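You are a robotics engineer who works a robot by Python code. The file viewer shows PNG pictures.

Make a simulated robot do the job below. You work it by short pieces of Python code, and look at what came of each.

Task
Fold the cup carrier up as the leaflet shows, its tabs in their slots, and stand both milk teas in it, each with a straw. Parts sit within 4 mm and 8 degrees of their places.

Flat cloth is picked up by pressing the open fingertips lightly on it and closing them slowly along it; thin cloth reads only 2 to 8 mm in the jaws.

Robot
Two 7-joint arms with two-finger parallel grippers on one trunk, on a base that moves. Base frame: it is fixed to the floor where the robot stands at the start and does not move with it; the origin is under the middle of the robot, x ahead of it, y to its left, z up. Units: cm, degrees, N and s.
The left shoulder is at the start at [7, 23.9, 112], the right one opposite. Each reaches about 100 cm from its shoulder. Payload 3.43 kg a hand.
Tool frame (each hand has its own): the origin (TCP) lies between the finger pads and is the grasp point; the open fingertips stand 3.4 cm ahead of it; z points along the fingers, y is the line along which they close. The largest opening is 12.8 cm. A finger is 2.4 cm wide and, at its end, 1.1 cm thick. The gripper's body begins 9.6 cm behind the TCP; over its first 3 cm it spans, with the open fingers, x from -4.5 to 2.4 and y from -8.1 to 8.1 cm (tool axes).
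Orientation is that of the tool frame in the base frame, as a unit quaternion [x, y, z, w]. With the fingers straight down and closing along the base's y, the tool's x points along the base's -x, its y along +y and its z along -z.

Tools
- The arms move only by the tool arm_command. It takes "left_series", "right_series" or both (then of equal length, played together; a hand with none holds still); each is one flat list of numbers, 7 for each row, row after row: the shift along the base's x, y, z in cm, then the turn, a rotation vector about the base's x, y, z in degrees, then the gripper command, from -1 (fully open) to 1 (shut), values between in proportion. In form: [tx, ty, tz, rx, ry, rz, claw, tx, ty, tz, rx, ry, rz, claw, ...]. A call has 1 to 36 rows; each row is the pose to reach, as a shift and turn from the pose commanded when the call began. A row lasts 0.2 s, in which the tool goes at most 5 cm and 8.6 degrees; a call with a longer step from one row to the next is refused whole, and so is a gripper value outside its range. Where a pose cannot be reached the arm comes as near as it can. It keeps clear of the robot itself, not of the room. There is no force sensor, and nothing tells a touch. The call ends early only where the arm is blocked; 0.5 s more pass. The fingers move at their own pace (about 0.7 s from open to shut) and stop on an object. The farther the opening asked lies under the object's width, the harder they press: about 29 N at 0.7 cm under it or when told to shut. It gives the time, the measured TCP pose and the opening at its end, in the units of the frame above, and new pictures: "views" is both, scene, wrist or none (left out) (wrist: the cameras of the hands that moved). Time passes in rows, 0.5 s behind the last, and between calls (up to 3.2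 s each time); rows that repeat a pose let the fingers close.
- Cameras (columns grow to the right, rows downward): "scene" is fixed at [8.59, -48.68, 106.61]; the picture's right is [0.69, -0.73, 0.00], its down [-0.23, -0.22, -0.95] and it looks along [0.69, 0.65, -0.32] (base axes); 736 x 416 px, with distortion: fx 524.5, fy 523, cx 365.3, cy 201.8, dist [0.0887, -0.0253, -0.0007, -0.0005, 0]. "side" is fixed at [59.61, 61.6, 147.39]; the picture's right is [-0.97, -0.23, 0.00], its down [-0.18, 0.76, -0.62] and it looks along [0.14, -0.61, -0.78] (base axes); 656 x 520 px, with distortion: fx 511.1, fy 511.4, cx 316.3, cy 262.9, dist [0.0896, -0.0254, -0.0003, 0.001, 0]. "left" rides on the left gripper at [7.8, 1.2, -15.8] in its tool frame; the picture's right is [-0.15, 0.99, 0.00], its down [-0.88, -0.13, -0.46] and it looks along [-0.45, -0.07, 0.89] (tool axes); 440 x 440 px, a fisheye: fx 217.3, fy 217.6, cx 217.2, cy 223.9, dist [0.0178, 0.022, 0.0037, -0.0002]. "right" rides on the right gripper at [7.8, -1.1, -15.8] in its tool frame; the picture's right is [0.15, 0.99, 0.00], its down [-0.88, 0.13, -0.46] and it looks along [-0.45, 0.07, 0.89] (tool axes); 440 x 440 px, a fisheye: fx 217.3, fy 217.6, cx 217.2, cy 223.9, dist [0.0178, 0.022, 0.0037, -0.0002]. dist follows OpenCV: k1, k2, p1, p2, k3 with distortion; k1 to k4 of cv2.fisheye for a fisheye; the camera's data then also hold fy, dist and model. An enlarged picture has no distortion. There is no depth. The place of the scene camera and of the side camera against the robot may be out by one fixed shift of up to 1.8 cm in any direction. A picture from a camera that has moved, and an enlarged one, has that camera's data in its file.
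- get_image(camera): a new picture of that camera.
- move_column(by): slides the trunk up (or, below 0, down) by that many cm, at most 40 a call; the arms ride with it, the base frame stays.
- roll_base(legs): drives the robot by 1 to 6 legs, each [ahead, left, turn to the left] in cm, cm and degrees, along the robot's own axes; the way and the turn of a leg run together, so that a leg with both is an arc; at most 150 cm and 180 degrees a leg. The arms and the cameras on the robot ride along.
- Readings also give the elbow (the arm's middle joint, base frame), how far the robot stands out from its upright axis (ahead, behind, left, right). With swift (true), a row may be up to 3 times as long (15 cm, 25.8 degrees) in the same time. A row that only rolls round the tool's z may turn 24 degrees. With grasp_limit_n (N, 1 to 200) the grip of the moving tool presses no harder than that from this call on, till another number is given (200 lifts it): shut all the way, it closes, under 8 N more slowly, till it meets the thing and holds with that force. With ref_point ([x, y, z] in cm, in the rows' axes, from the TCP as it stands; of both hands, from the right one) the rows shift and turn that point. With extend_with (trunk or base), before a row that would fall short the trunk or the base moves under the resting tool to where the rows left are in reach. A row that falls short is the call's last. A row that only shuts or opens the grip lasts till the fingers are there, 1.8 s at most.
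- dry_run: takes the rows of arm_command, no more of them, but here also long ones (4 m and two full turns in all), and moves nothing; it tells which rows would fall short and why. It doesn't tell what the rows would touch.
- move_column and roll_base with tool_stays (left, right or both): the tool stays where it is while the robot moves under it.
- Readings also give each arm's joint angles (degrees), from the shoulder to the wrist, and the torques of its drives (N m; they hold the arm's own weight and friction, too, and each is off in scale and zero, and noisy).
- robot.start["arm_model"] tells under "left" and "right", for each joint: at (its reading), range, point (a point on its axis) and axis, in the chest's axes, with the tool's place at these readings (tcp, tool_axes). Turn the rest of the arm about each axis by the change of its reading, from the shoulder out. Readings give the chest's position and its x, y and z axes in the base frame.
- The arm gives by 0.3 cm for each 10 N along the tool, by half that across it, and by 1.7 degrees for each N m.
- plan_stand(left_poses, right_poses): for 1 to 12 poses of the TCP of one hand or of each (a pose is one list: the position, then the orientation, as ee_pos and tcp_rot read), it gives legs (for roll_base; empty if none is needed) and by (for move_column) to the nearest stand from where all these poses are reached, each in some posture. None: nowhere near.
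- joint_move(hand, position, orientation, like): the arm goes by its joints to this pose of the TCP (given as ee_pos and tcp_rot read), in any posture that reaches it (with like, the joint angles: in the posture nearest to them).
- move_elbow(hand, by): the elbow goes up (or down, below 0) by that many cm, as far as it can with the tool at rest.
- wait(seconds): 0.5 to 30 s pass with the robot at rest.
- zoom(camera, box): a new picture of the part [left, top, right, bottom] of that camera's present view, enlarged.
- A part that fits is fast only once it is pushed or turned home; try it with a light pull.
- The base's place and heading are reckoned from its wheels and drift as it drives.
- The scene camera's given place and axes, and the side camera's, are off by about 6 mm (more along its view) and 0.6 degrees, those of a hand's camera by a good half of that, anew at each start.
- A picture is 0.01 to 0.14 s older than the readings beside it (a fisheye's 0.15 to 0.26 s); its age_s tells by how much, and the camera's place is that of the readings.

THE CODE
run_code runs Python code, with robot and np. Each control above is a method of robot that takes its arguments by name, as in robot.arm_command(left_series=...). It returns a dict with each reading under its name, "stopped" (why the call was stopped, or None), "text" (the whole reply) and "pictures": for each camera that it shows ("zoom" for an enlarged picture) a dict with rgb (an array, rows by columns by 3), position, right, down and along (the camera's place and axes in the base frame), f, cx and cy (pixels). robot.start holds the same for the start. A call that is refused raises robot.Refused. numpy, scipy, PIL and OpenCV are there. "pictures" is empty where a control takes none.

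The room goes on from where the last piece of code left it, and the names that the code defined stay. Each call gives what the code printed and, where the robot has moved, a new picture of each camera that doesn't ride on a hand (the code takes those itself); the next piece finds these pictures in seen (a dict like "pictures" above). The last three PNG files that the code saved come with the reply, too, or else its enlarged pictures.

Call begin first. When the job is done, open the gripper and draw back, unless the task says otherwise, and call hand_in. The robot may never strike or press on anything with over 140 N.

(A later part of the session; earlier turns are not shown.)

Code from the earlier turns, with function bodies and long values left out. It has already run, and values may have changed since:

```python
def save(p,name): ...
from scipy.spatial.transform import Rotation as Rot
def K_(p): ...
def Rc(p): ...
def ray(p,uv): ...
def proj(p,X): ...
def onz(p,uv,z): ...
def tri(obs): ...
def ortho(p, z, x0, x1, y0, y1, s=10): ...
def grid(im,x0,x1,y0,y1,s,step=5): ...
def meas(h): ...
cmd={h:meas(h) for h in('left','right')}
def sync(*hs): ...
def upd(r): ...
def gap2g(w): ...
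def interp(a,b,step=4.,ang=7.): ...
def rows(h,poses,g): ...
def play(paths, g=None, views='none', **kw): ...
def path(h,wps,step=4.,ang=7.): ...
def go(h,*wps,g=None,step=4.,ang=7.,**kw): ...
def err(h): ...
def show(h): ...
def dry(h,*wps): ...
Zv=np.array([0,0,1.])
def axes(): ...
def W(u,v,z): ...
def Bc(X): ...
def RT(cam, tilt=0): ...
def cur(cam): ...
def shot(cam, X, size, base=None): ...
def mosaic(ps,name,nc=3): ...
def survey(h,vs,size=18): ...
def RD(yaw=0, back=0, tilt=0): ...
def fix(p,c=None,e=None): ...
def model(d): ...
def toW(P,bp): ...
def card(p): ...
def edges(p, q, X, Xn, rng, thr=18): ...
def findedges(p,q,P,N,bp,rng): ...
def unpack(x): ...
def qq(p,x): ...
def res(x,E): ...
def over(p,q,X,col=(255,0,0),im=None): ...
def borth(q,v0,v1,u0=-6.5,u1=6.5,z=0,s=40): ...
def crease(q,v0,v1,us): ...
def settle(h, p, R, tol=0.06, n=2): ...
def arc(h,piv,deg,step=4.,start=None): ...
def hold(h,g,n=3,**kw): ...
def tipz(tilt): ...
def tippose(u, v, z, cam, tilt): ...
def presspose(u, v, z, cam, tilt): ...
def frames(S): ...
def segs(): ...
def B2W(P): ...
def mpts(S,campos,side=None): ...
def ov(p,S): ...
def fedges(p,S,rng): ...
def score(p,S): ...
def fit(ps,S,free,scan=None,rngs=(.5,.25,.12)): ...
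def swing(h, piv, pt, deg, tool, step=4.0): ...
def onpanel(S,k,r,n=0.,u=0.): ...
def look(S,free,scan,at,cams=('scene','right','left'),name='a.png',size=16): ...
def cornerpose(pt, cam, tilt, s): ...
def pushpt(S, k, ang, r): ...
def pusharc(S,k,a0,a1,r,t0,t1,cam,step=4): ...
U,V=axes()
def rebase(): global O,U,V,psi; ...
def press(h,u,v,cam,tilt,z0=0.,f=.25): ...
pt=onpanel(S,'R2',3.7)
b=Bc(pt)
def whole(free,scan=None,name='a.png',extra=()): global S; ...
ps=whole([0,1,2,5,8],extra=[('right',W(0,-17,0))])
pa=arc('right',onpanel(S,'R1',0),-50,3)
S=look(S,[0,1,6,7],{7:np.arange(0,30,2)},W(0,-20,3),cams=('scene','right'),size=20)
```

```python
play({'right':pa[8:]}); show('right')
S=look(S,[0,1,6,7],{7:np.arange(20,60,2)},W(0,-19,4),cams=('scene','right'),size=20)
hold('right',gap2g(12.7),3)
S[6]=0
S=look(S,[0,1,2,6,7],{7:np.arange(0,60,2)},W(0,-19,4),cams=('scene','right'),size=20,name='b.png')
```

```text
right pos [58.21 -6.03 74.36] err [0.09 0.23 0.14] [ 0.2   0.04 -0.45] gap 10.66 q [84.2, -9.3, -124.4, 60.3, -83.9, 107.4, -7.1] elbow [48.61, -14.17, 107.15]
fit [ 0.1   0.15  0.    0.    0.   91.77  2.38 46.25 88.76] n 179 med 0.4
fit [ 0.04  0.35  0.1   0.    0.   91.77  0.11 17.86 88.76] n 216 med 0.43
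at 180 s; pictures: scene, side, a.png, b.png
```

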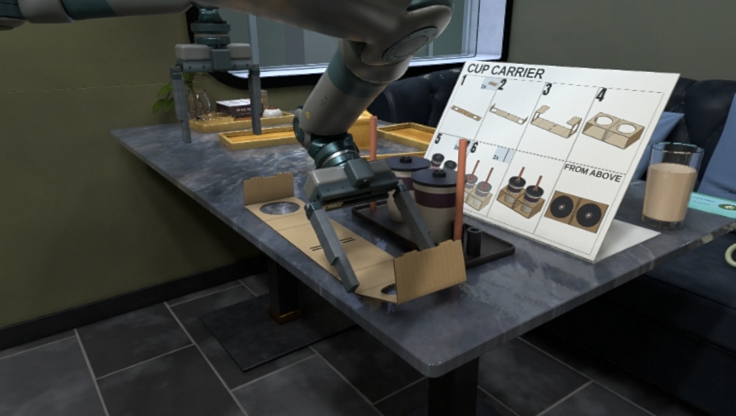

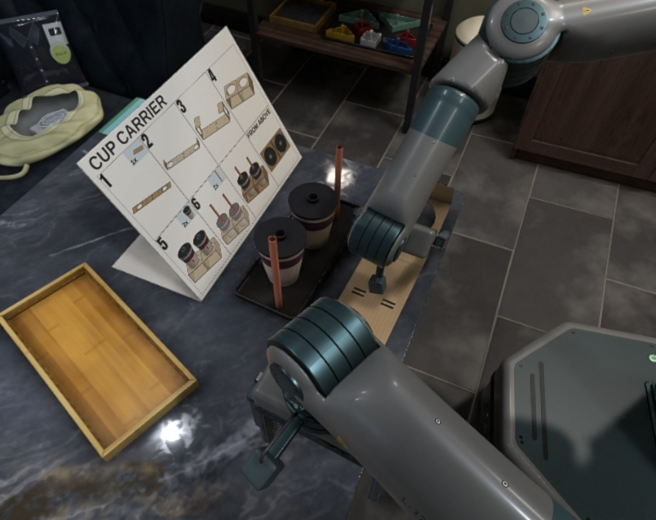

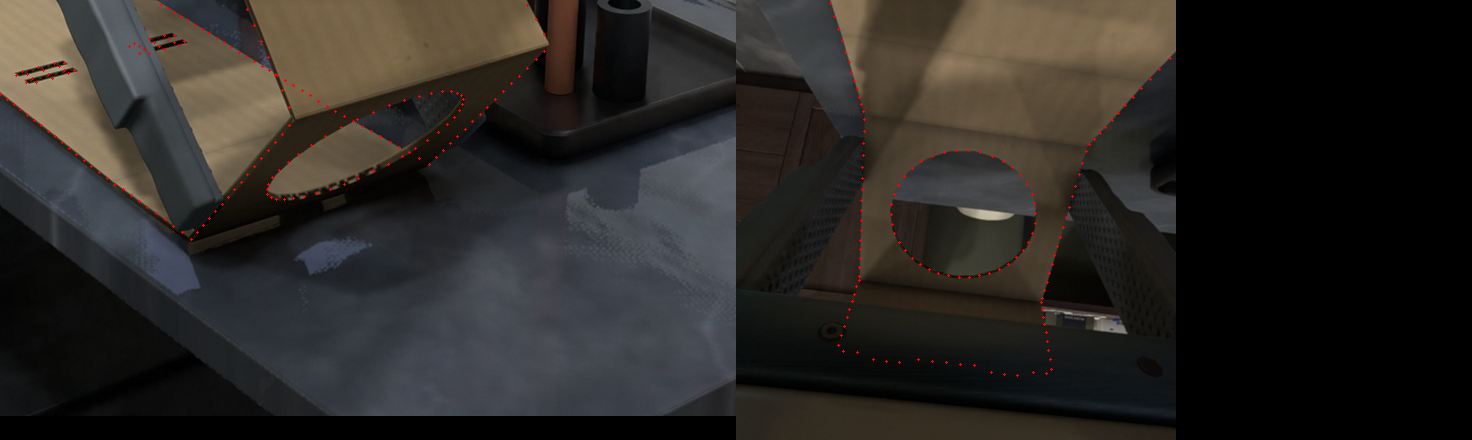

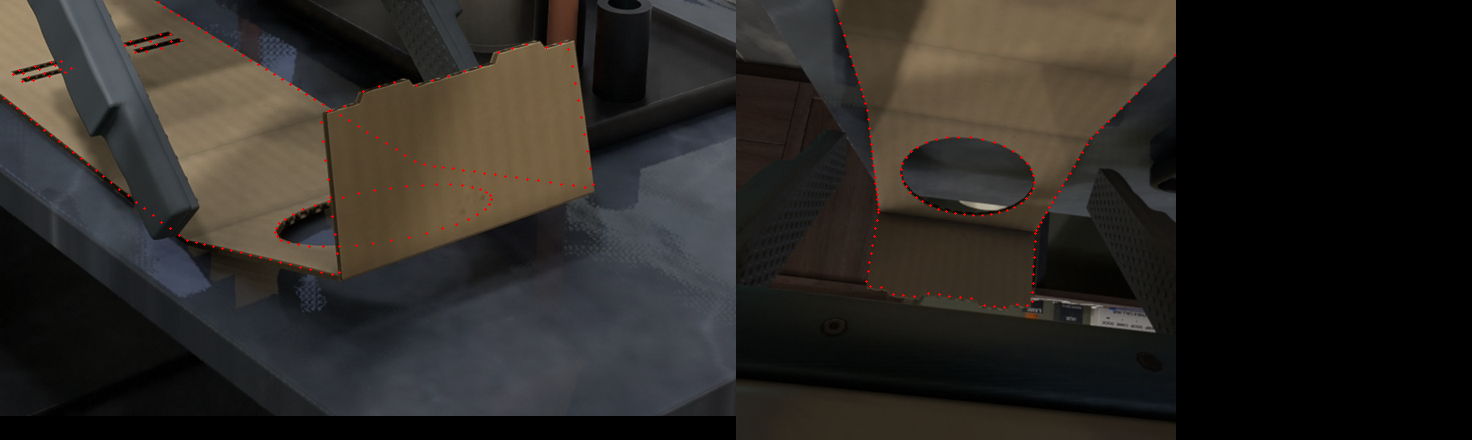

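```python
def pinchpose(k,r,tilt,d,cam=1):
    R=RT(cam,tilt); return onpanel(S,k,r)-(3.4-d)*R.apply([0,0,1]),R
def along(P,back): return P[0]-back*P[1].apply([0,0,1]),P[1]
def pinch(h,P,back=2.5,N=29):
    go(h,along(P,back),g=gap2g(12.7),step=3); sync(h); go(h,P,step=1.2)
    hold(h,gap2g(11.5),2); hold(h,1,3,grasp_limit_n=N); show(h)
def letgo(h): hold(h,gap2g(12.7),3)
S[6]=0; rebase()
P=pinchpose('R1',5.5,-30,1.2)
go('right',(cmd['right'][0]+1.5*Zv,cmd['right'][1]),along(P,2.5),ang=5)
pinch('right',P)
pa=arc('right',onpanel(S,'R1',0),-75,3.5); print(dry('right',pa[-1]))
play({'right':pa}); show('right')
S=look(S,[0,1,6,7],{7:np.arange(70,110,2)},W(0,-16,4),cams=('scene','right'),size=20)
letgo('right'); S[6]=0
S=look(S,[0,1,2,6,7],{7:np.arange(40,80,2)},W(0,-17,4),cams=('scene','right'),size=20,name='b.png')
```

```text
right pos [ 56.51 -12.92  73.77] err [-0.06 -0.01  0.09] [ 0.05 -0.01 -0.07] gap 10.66 q [78.5, 45.8, -104.6, 109.5, -99.6, 41.8, -12.5] elbow [38.4, -52.42, 106.4]
every row is in reach
right pos [58.47 -5.04 77.25] err [-0.04 -0.06  0.11] [ 0.33 -0.14 -0.31] gap 10.66 q [87.1, -6.9, -120.7, 65.5, -83.6, 105.6, -5.0] elbow [49.32, -16.0, 110.07]
fit [ 0.02  0.02  0.    0.    0.   91.77  1.97 89.07 88.76] n 199 med 0.42
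fit [ 0.08  0.03 -0.38  0.    0.   91.77  1.57 53.53 88.76] n 211 med 0.33
at 193 s; pictures: scene, side, a.png, b.png
```

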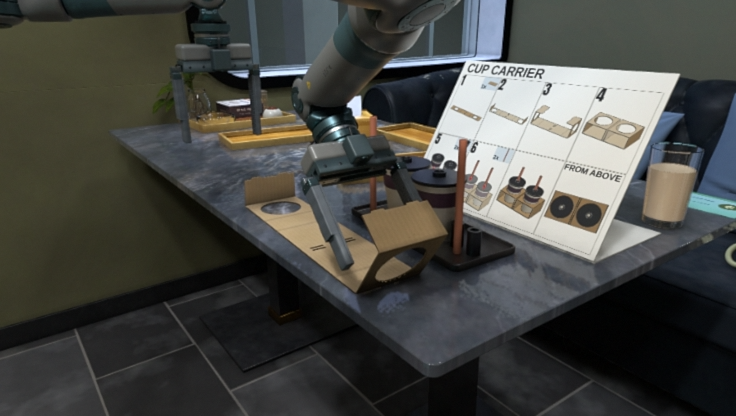

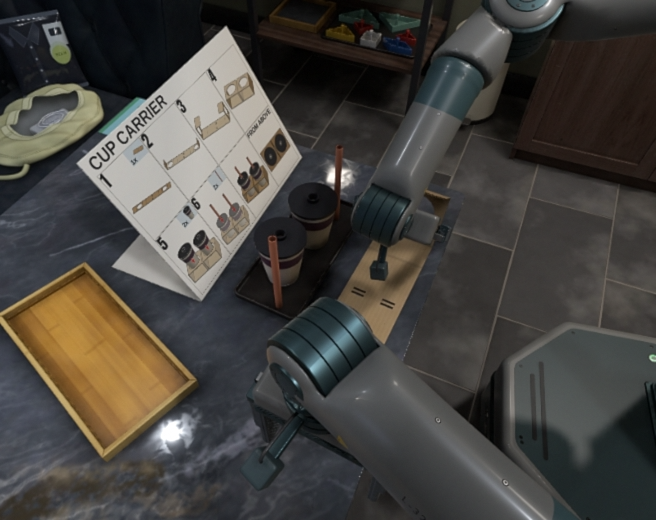

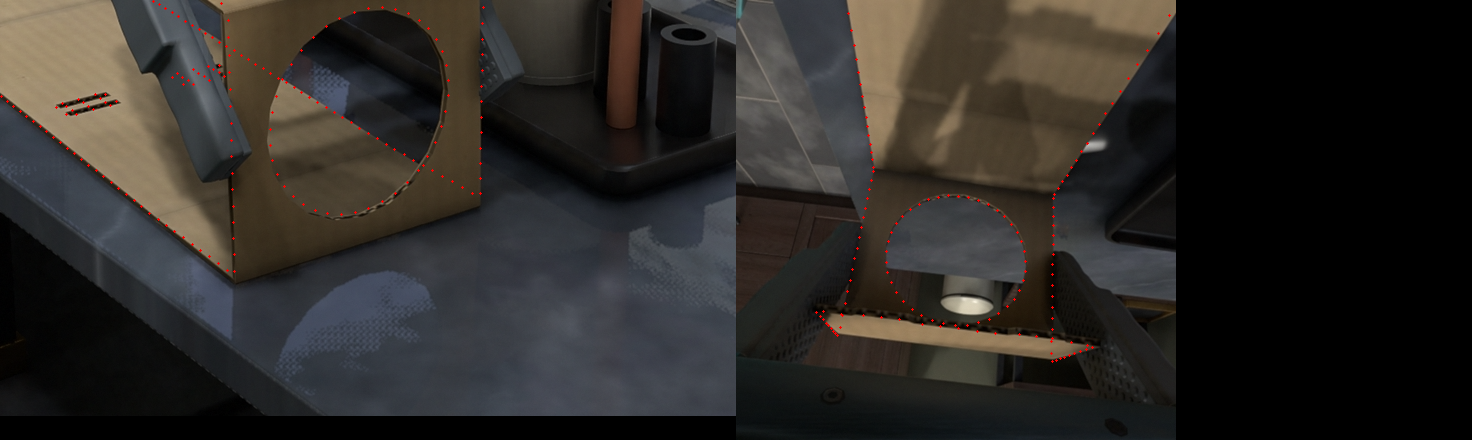

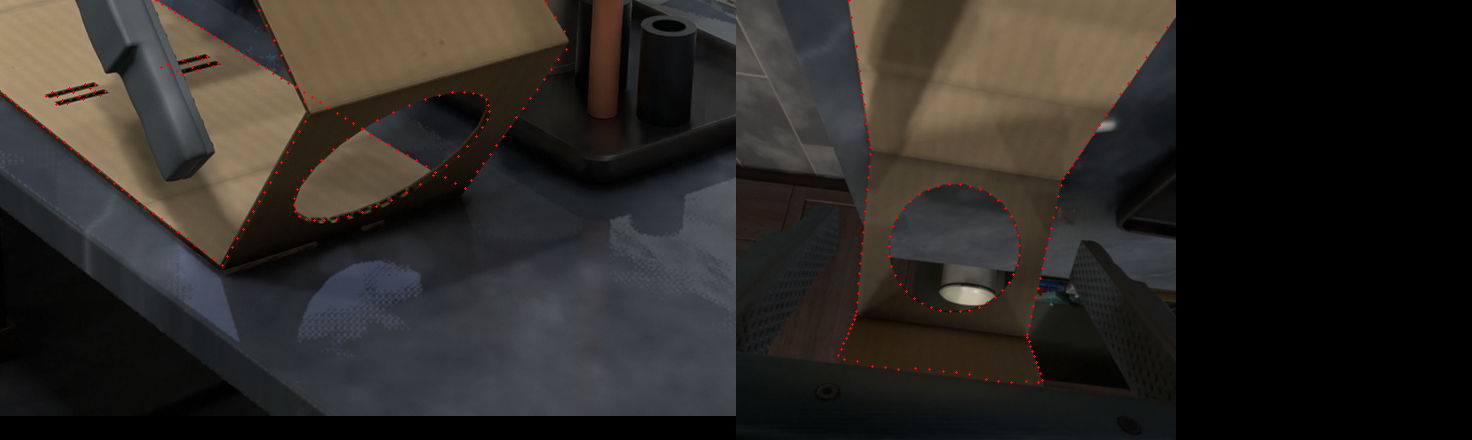

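```python
S[7]+=S[6]*.6; S[6]=0; rebase()
P=pinchpose('R1',5.5,-30,1.5)
go('right',(cmd['right'][0]+1.0*Zv,cmd['right'][1]),along(P,1.5),ang=5)
pinch('right',P,1.5)
piv=onpanel(S,'R1',0)
play({'right':arc('right',piv,-76,3.5)}); show('right')
S=look(S,[0,1,6,7],{7:np.arange(110,140,2)},W(0,-13,4),cams=('scene','right'),size=20)
play({'right':arc('right',piv,38,4)})
letgo('right'); S[6]=0
S=look(S,[0,1,2,6,7],{7:np.arange(70,110,2)},W(0,-15,5),cams=('scene','right'),size=20,name='b.png')
```

```text
right pos [ 56.75 -10.81  75.94] err [-0.29 -0.06 -0.27] [ 0.58 -0.09 -0.29] gap 10.73 q [78.4, 44.2, -101.7, 110.7, -101.1, 44.4, -8.4] elbow [39.28, -51.24, 106.34]
right pos [59.12 -1.89 75.72] err [-0.14  0.05  0.13] [-0.31  0.19 -0.09] gap 10.73 q [83.6, -12.6, -120.9, 54.9, -84.9, 107.9, -9.0] elbow [47.94, -11.98, 107.37]
fit [ -0.16   0.24   0.     0.     0.    91.77  -0.16 131.57  88.76] n 165 med 0.83
fit [-0.1   0.24 -0.3   0.    0.   91.77  0.85 86.59 88.76] n 196 med 0.55
at 209 s; pictures: scene, side, a.png, b.png
```

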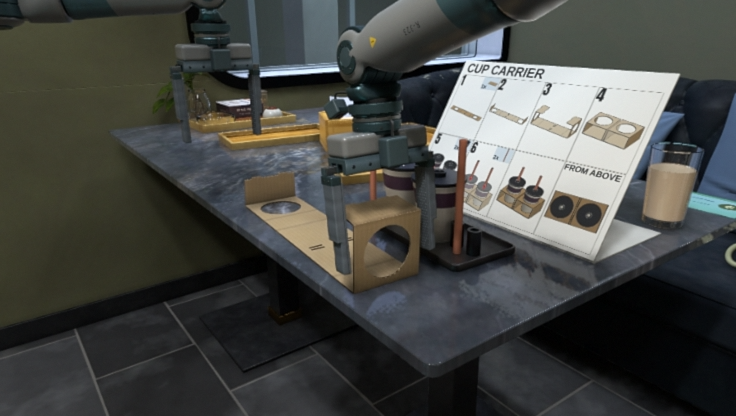

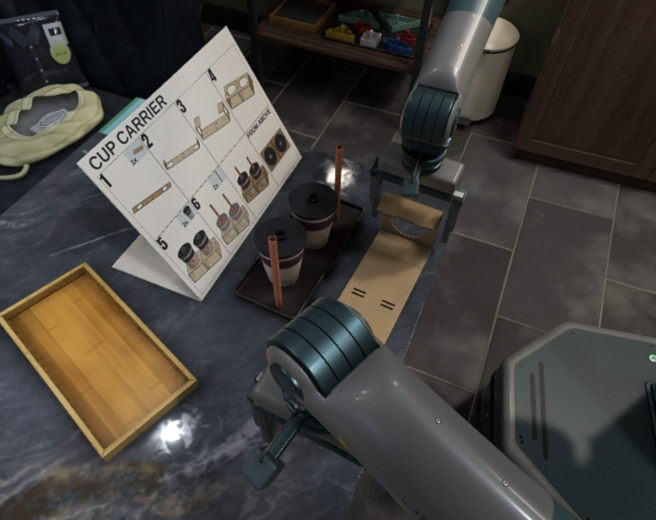

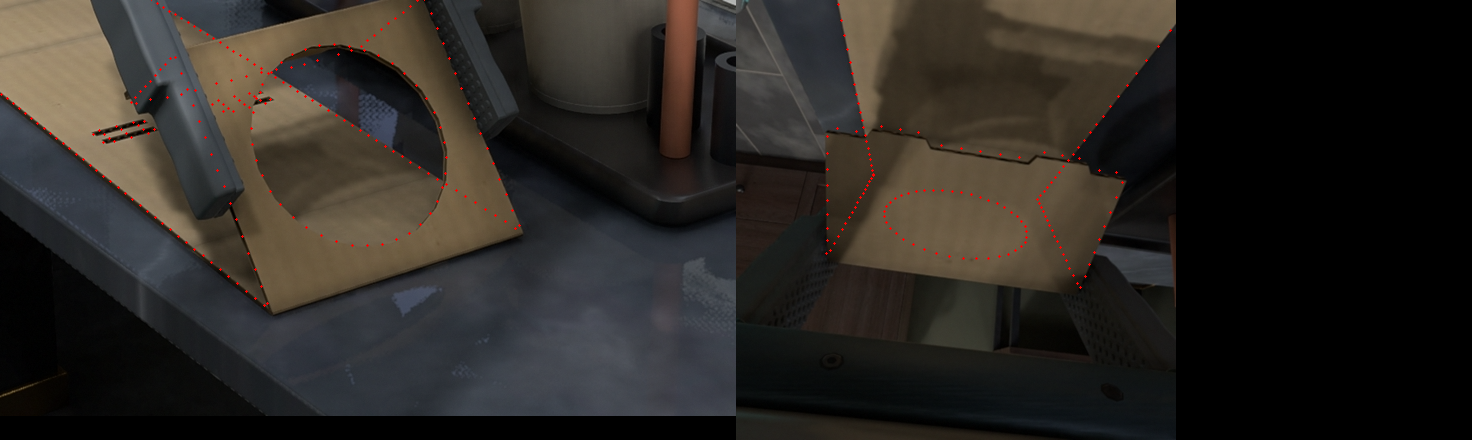

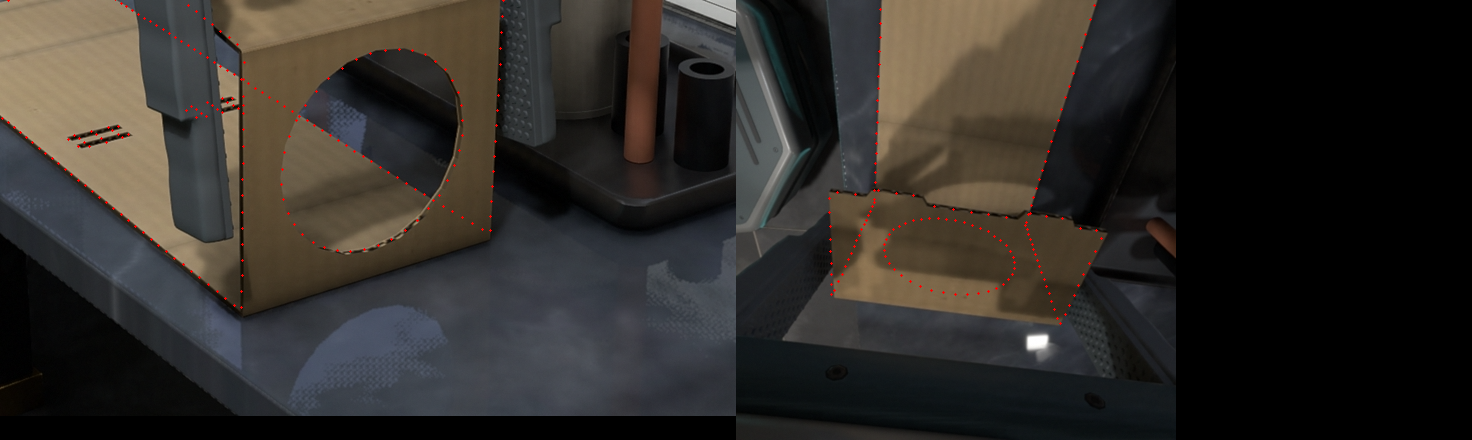

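```python
S[7]+=S[6]*.6; S[6]=0; rebase()
go('right',along(cmd['right'],11),(W(-4,-30,18),RT(1,-15)),step=3)
go('left',(W(0,18.7,14),RT(1)),g=gap2g(12.7))
ps=whole([0,1,2,5,7,8],extra=[('right',W(0,-14,5)),('left',W(0,21,0))])
go('left',(W(0,18.7,4.2),RT(1)),step=2); sync('left')
go('left',(W(0,18.7,3.12),RT(1)),step=.5); show('left')
pa=arc('left',onpanel(S,'L1',0),50,3); print(dry('left',pa[8],pa[13],pa[-1]))
mosaic([ov(shot(c,W(0,19,1),16),S) for c in('scene','left')],'a.png')
```

```text
fit [-0.02 -0.06  0.1   0.    0.   94.08  0.   88.76 85.37] n 762 med 0.62
left pos [66.62 27.06 73.34] err [ 0.09 -0.13 -0.02] [0.   0.   0.02] gap 12.79 q [68.9, 39.1, -79.2, 84.8, 73.9, -85.5, -59.5] elbow [40.08, 48.6, 100.57]
every row is in reach
at 216 s; pictures: scene, side, a.png
```

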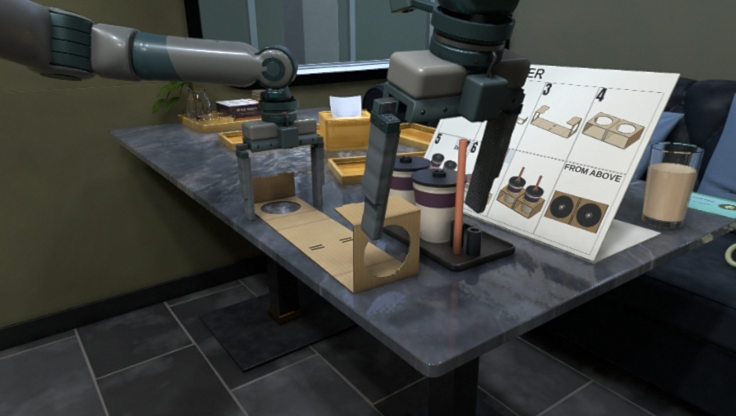

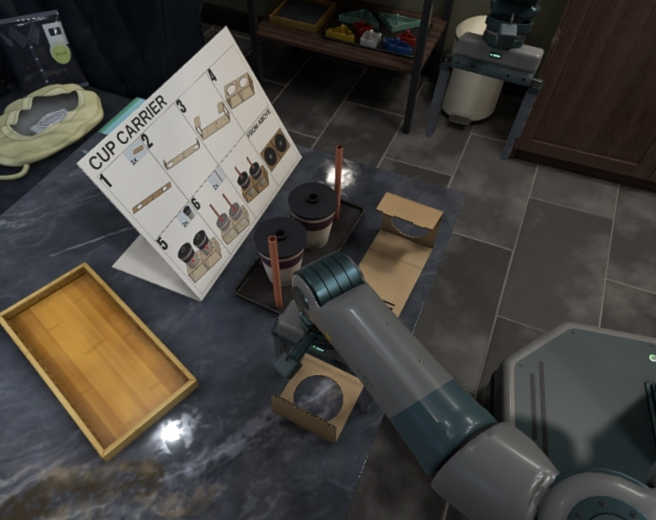

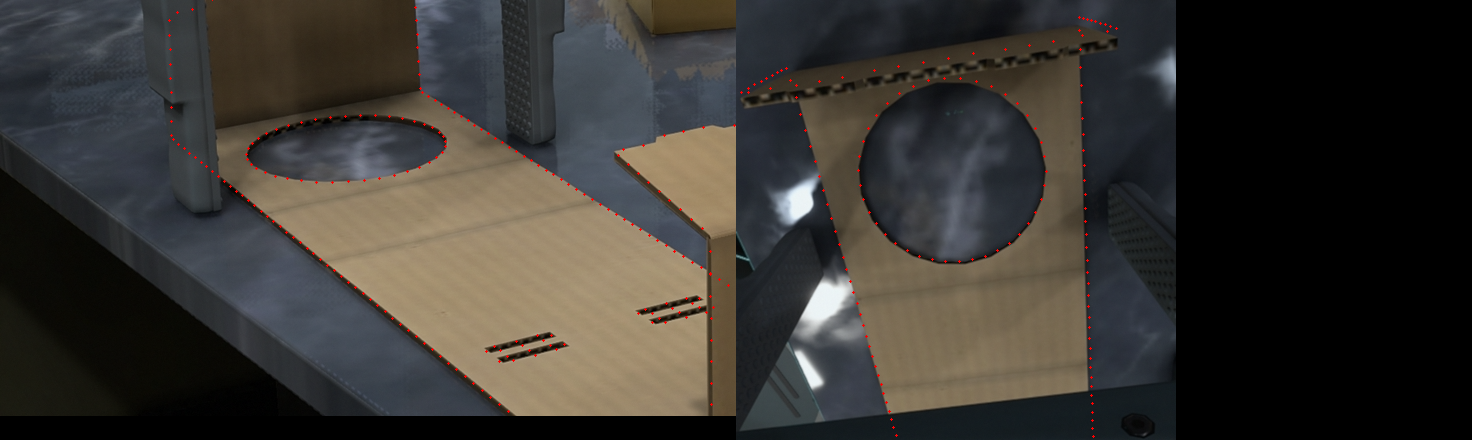

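```python
ps=[shot('left',W(0,25,3),16),shot('side',W(0,25,3),14),shot('scene',W(0,25,3),10)]
out=[]
for p in ps:
    T=fit([p],S,[0,1,5],{5:np.arange(84,110,1)}); out.append(ov(p,T))
mosaic(out,'a.png',3)
```

```text
fit [-0.03 -0.12  0.    0.    0.   97.03  0.   88.76 85.37] n 93 med 0.61
fit [ 0.01 -0.01  0.    0.    0.   93.95  0.   88.76 85.37] n 76 med 0.28
fit [ 0.04  0.02  0.    0.    0.   92.11  0.   88.76 85.37] n 72 med 0.36
at 216 s; pictures: none, as the robot has not moved
```

```python
hold('left',gap2g(11.5),2); hold('left',1,3,grasp_limit_n=29); show('left')
pa=arc('left',onpanel(S,'L1',0),50,3)
play({'left':pa}); show('left')
S=look(S,[0,1,3,4],{4:np.arange(20,60,2)},W(0,19,4),cams=('scene','left','side'),size=20)
letgo('left'); S[3]=0
S=look(S,[0,1,2,4],{4:np.arange(0,60,2)},W(0,19,4),cams=('scene','left','side'),size=20,name='b.png')
```

```text
left pos [66.66 27.03 73.32] err [ 0.13 -0.16 -0.04] [-0.14  0.18  0.02] gap 10.66 q [68.9, 39.0, -79.2, 84.5, 74.0, -85.6, -59.7] elbow [39.98, 48.6, 100.77]
left pos [65.54 23.7  74.31] err [-0.14 -0.16  0.11] [-0.26  0.04  0.06] gap 10.66 q [79.8, 17.8, -110.7, 85.3, 55.1, -108.4, -31.5] elbow [47.89, 34.0, 104.28]
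fit [-0.15 -0.03  0.   -0.15 50.07 94.08  0.   88.76 85.37] n 241 med 0.54
fit [-0.04 -0.18  0.35  0.   20.57 94.08  0.   88.76 85.37] n 321 med 0.45
at 222 s; pictures: scene, side, a.png, b.png
```

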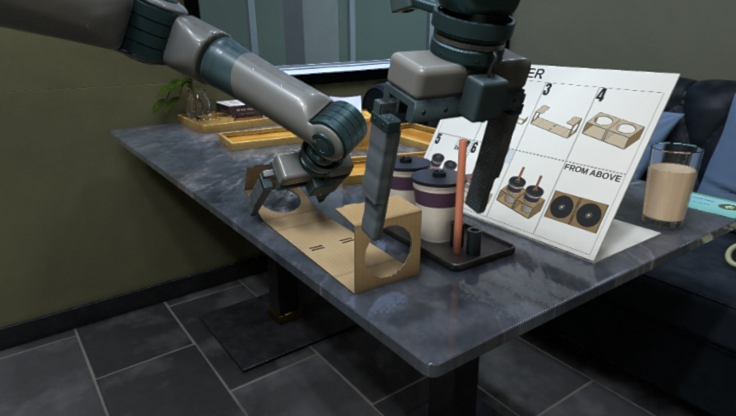

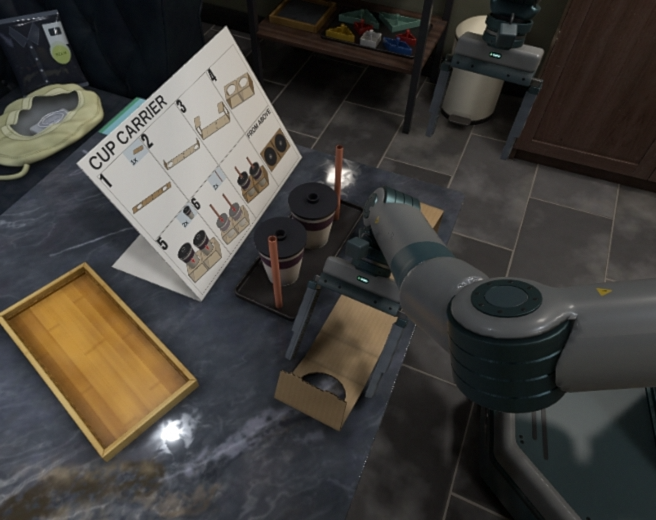

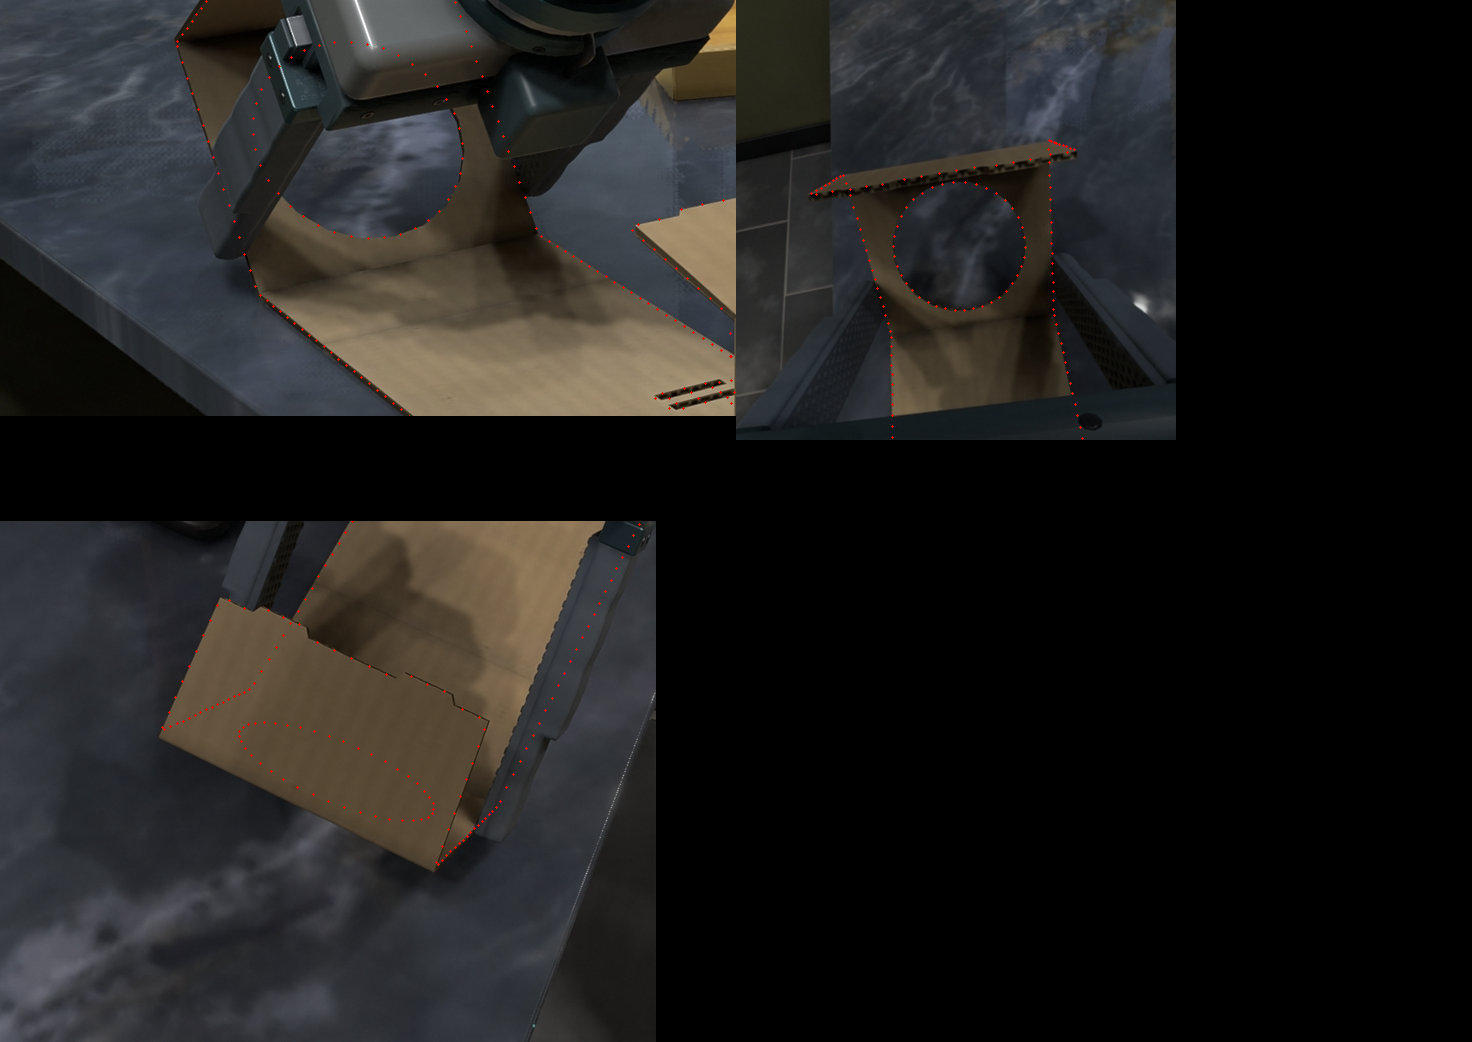

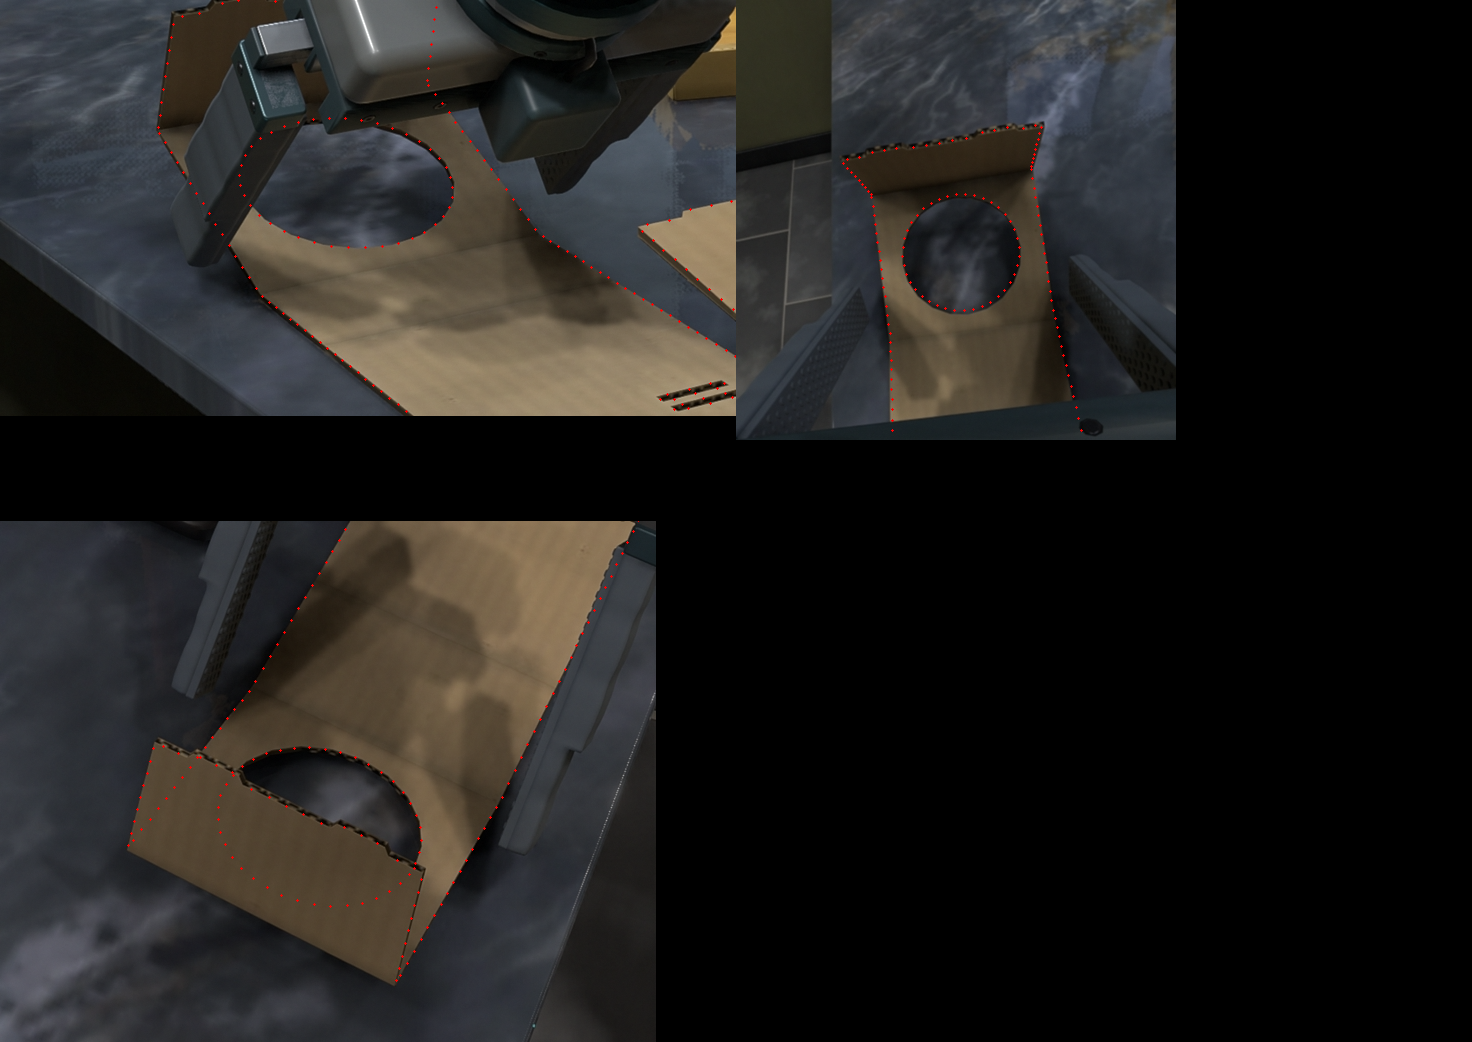

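```python
rebase()
P=pinchpose('L1',5.5,30,1.2)
go('left',(cmd['left'][0]+1.5*Zv,cmd['left'][1]),along(P,2.5),ang=5)
pinch('left',P)
pa=arc('left',onpanel(S,'L1',0),75,3.5); print(dry('left',pa[10],pa[-1]))
play({'left':pa}); show('left')
S=look(S,[0,1,3,4],{4:np.arange(70,110,2)},W(0,16,4),cams=('scene','left','side'),size=20,name=None)
play({'left':arc('left',onpanel(S,'L1',0),-25,4)})
letgo('left'); S[3]=0
S=look(S,[0,1,2,4],{4:np.arange(40,80,2)},W(0,17,4),cams=('scene','left','side'),size=20,name='b.png')
```

```text
left pos [67.08 30.45 73.76] err [-0.13 -0.13 -0.16] [-0.3   0.06 -0.09] gap 10.66 q [70.0, 44.4, -82.8, 67.0, 110.4, -75.2, -88.6] elbow [37.75, 51.67, 101.89]
every row is in reach
left pos [65.09 22.35 77.15] err [-0.1  -0.13  0.03] [ 0.42 -0.04  0.33] gap 10.66 q [85.5, 17.6, -113.8, 88.2, 63.6, -104.5, -28.8] elbow [48.18, 34.28, 108.51]
fit [-0.17 -0.17  0.    0.21 95.87 94.08  0.   88.76 85.37] n 183 med 0.89
fit [ 0.03 -0.26  0.65  0.   59.7  94.08  0.   88.76 85.37] n 222 med 0.3
at 237 s; pictures: scene, side, b.png
```

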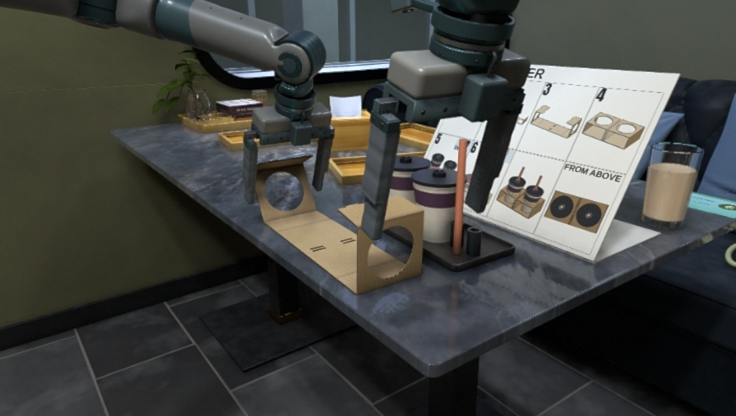

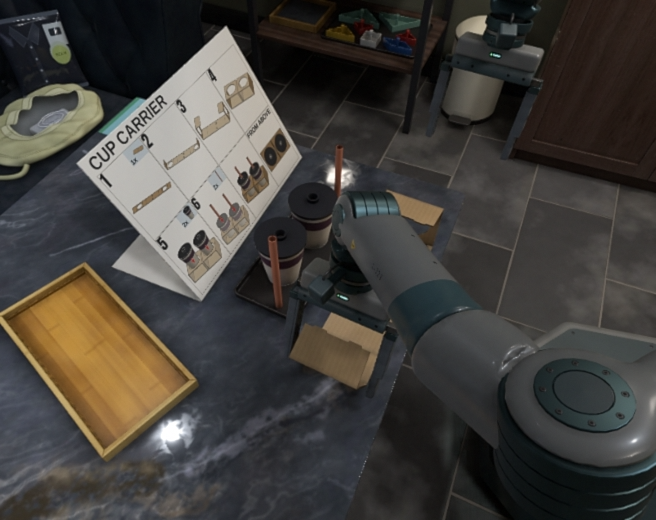

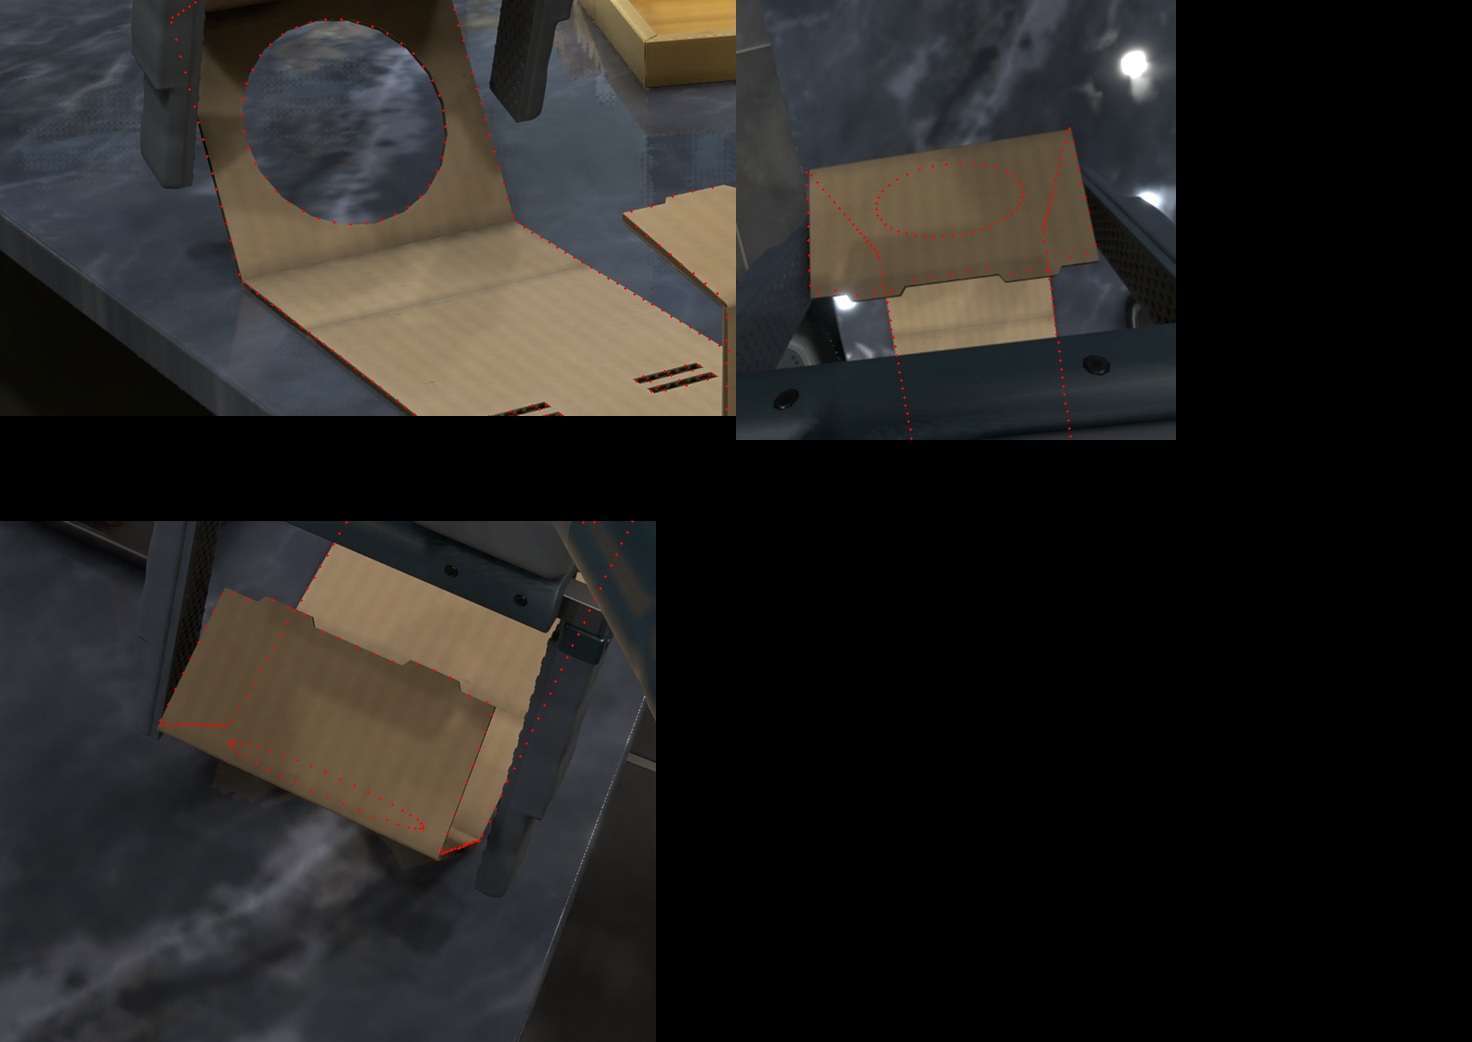

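```python
rebase()
P=pinchpose('L1',5.5,28,1.5)
go('left',along(P,1.5),ang=5)
pinch('left',P,1.5)
piv=onpanel(S,'L1',0)
pa=arc('left',piv,73,3.5); print(dry('left',pa[10],pa[-1]))
play({'left':pa}); show('left')
S=look(S,[0,1,3,4],{4:np.arange(110,145,2)},W(0,13,4),cams=('scene','left','side'),size=20,name=None)
play({'left':arc('left',piv,-40,4)})
letgo('left'); S[3]=0
go('left',along(cmd['left'],11),(W(-6,33,18),RT(1,10)),step=3)
ps=whole([0,1,2,4,5,7,8],{4:np.arange(76,104,2)},extra=[('right',W(0,-14,5)),('left',W(0,14,5))]); mosaic([ov(p,S) for p in ps[:4]],'a.png',2)
```

```text
left pos [66.32 27.76 76.42] err [-0.01 -0.1  -0.09] [ 0.13 -0.15  0.03] gap 10.73 q [74.3, 45.6, -86.2, 75.3, 108.9, -73.1, -79.8] elbow [38.23, 52.28, 104.06]
every row is in reach
left pos [64.38 19.24 75.7 ] err [ 0.06 -0.12  0.23] [ 0.68 -0.4   0.08] gap 10.75 q [85.4, 13.4, -115.6, 86.4, 65.9, -104.2, -25.7] elbow [49.0, 30.92, 107.69]
fit [  0.    -0.04   0.     0.26 132.63  94.08   0.    88.76  85.37] n 218 med 0.74
fit [-0.   -0.17  0.12  0.   89.81 94.21  0.   87.65 85.32] n 624 med 0.44
at 254 s; pictures: scene, side, a.png
```

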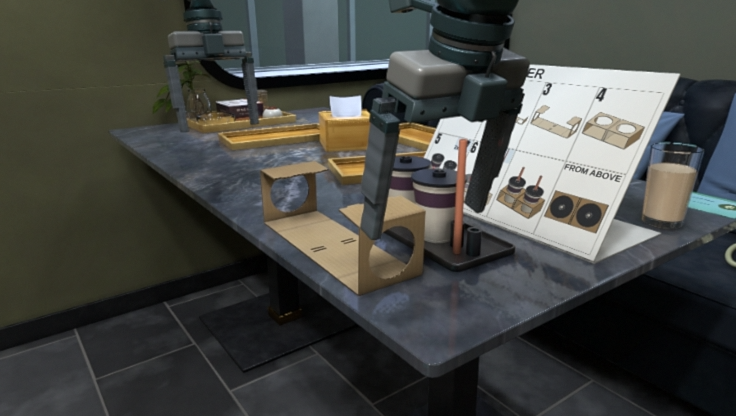

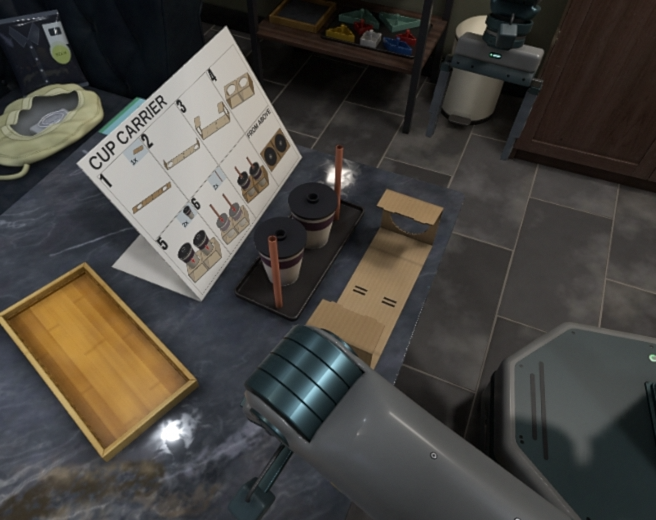

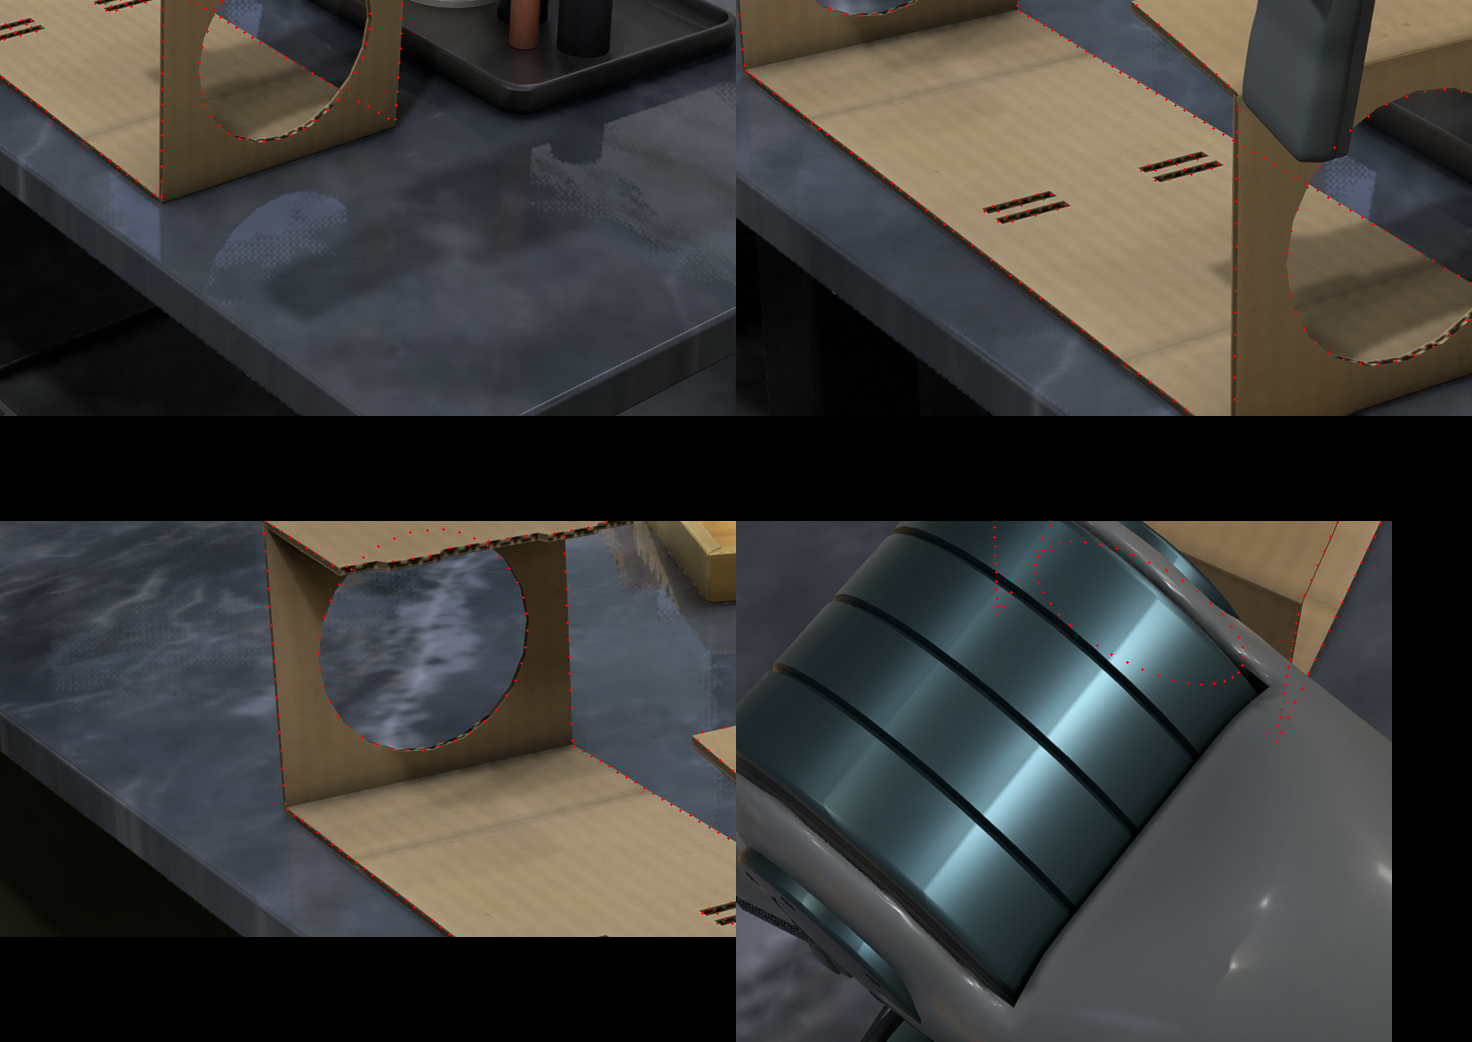

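```python
def frontpress(u,v,z,back,yaw=0):
    R=Rot.from_rotvec(Zv*np.radians(yaw))*RD(0,back)
    return W(u,v,z)-R.apply([1.1,0,3.45]),R
wp=[(W(-14,25,18),RD(-40,15)),(W(-14,6,12),RD(0,45)),frontpress(-9,3.5,4,55)]
print(dry('left',*wp,frontpress(-2,3.5,0,55)))
P=pinchpose('R1',8.6,-75,1.5); pa=arc('right',onpanel(S,'R0',0),-90,15,start=P)
print(dry('right',along(P,8),P,*pa))
go('left',*wp); hold('left',1,4,grasp_limit_n=15); show('left')
b=cur('left'); ps=[shot('left',W(-3,-13,6),18,b),shot('left',W(-3,13,6),18,b),shot('left',W(-3,0,1),14,b)]
mosaic([ov(b,S)]+[ov(p,S) for p in ps],'a.png',2)
```

```text
left hand would fall short: row 2 (row 2: joint 4 at its end (1 is at the shoulder); short by 4.2 cm and 10.0 degrees; another posture of the arm reaches the last pose; with extend_with the robot looks for a place from which the rows are in reach)
every row is in reach
left pos [50.46 21.64 83.55] err [-1.18  7.2   6.43] [ 8.74 15.3  -7.3 ] gap 0.0 q [71.9, 58.5, -91.8, 144.4, 33.7, -76.2, 69.3] elbow [30.81, 58.87, 104.75]
at 263 s; pictures: scene, side, a.png
```

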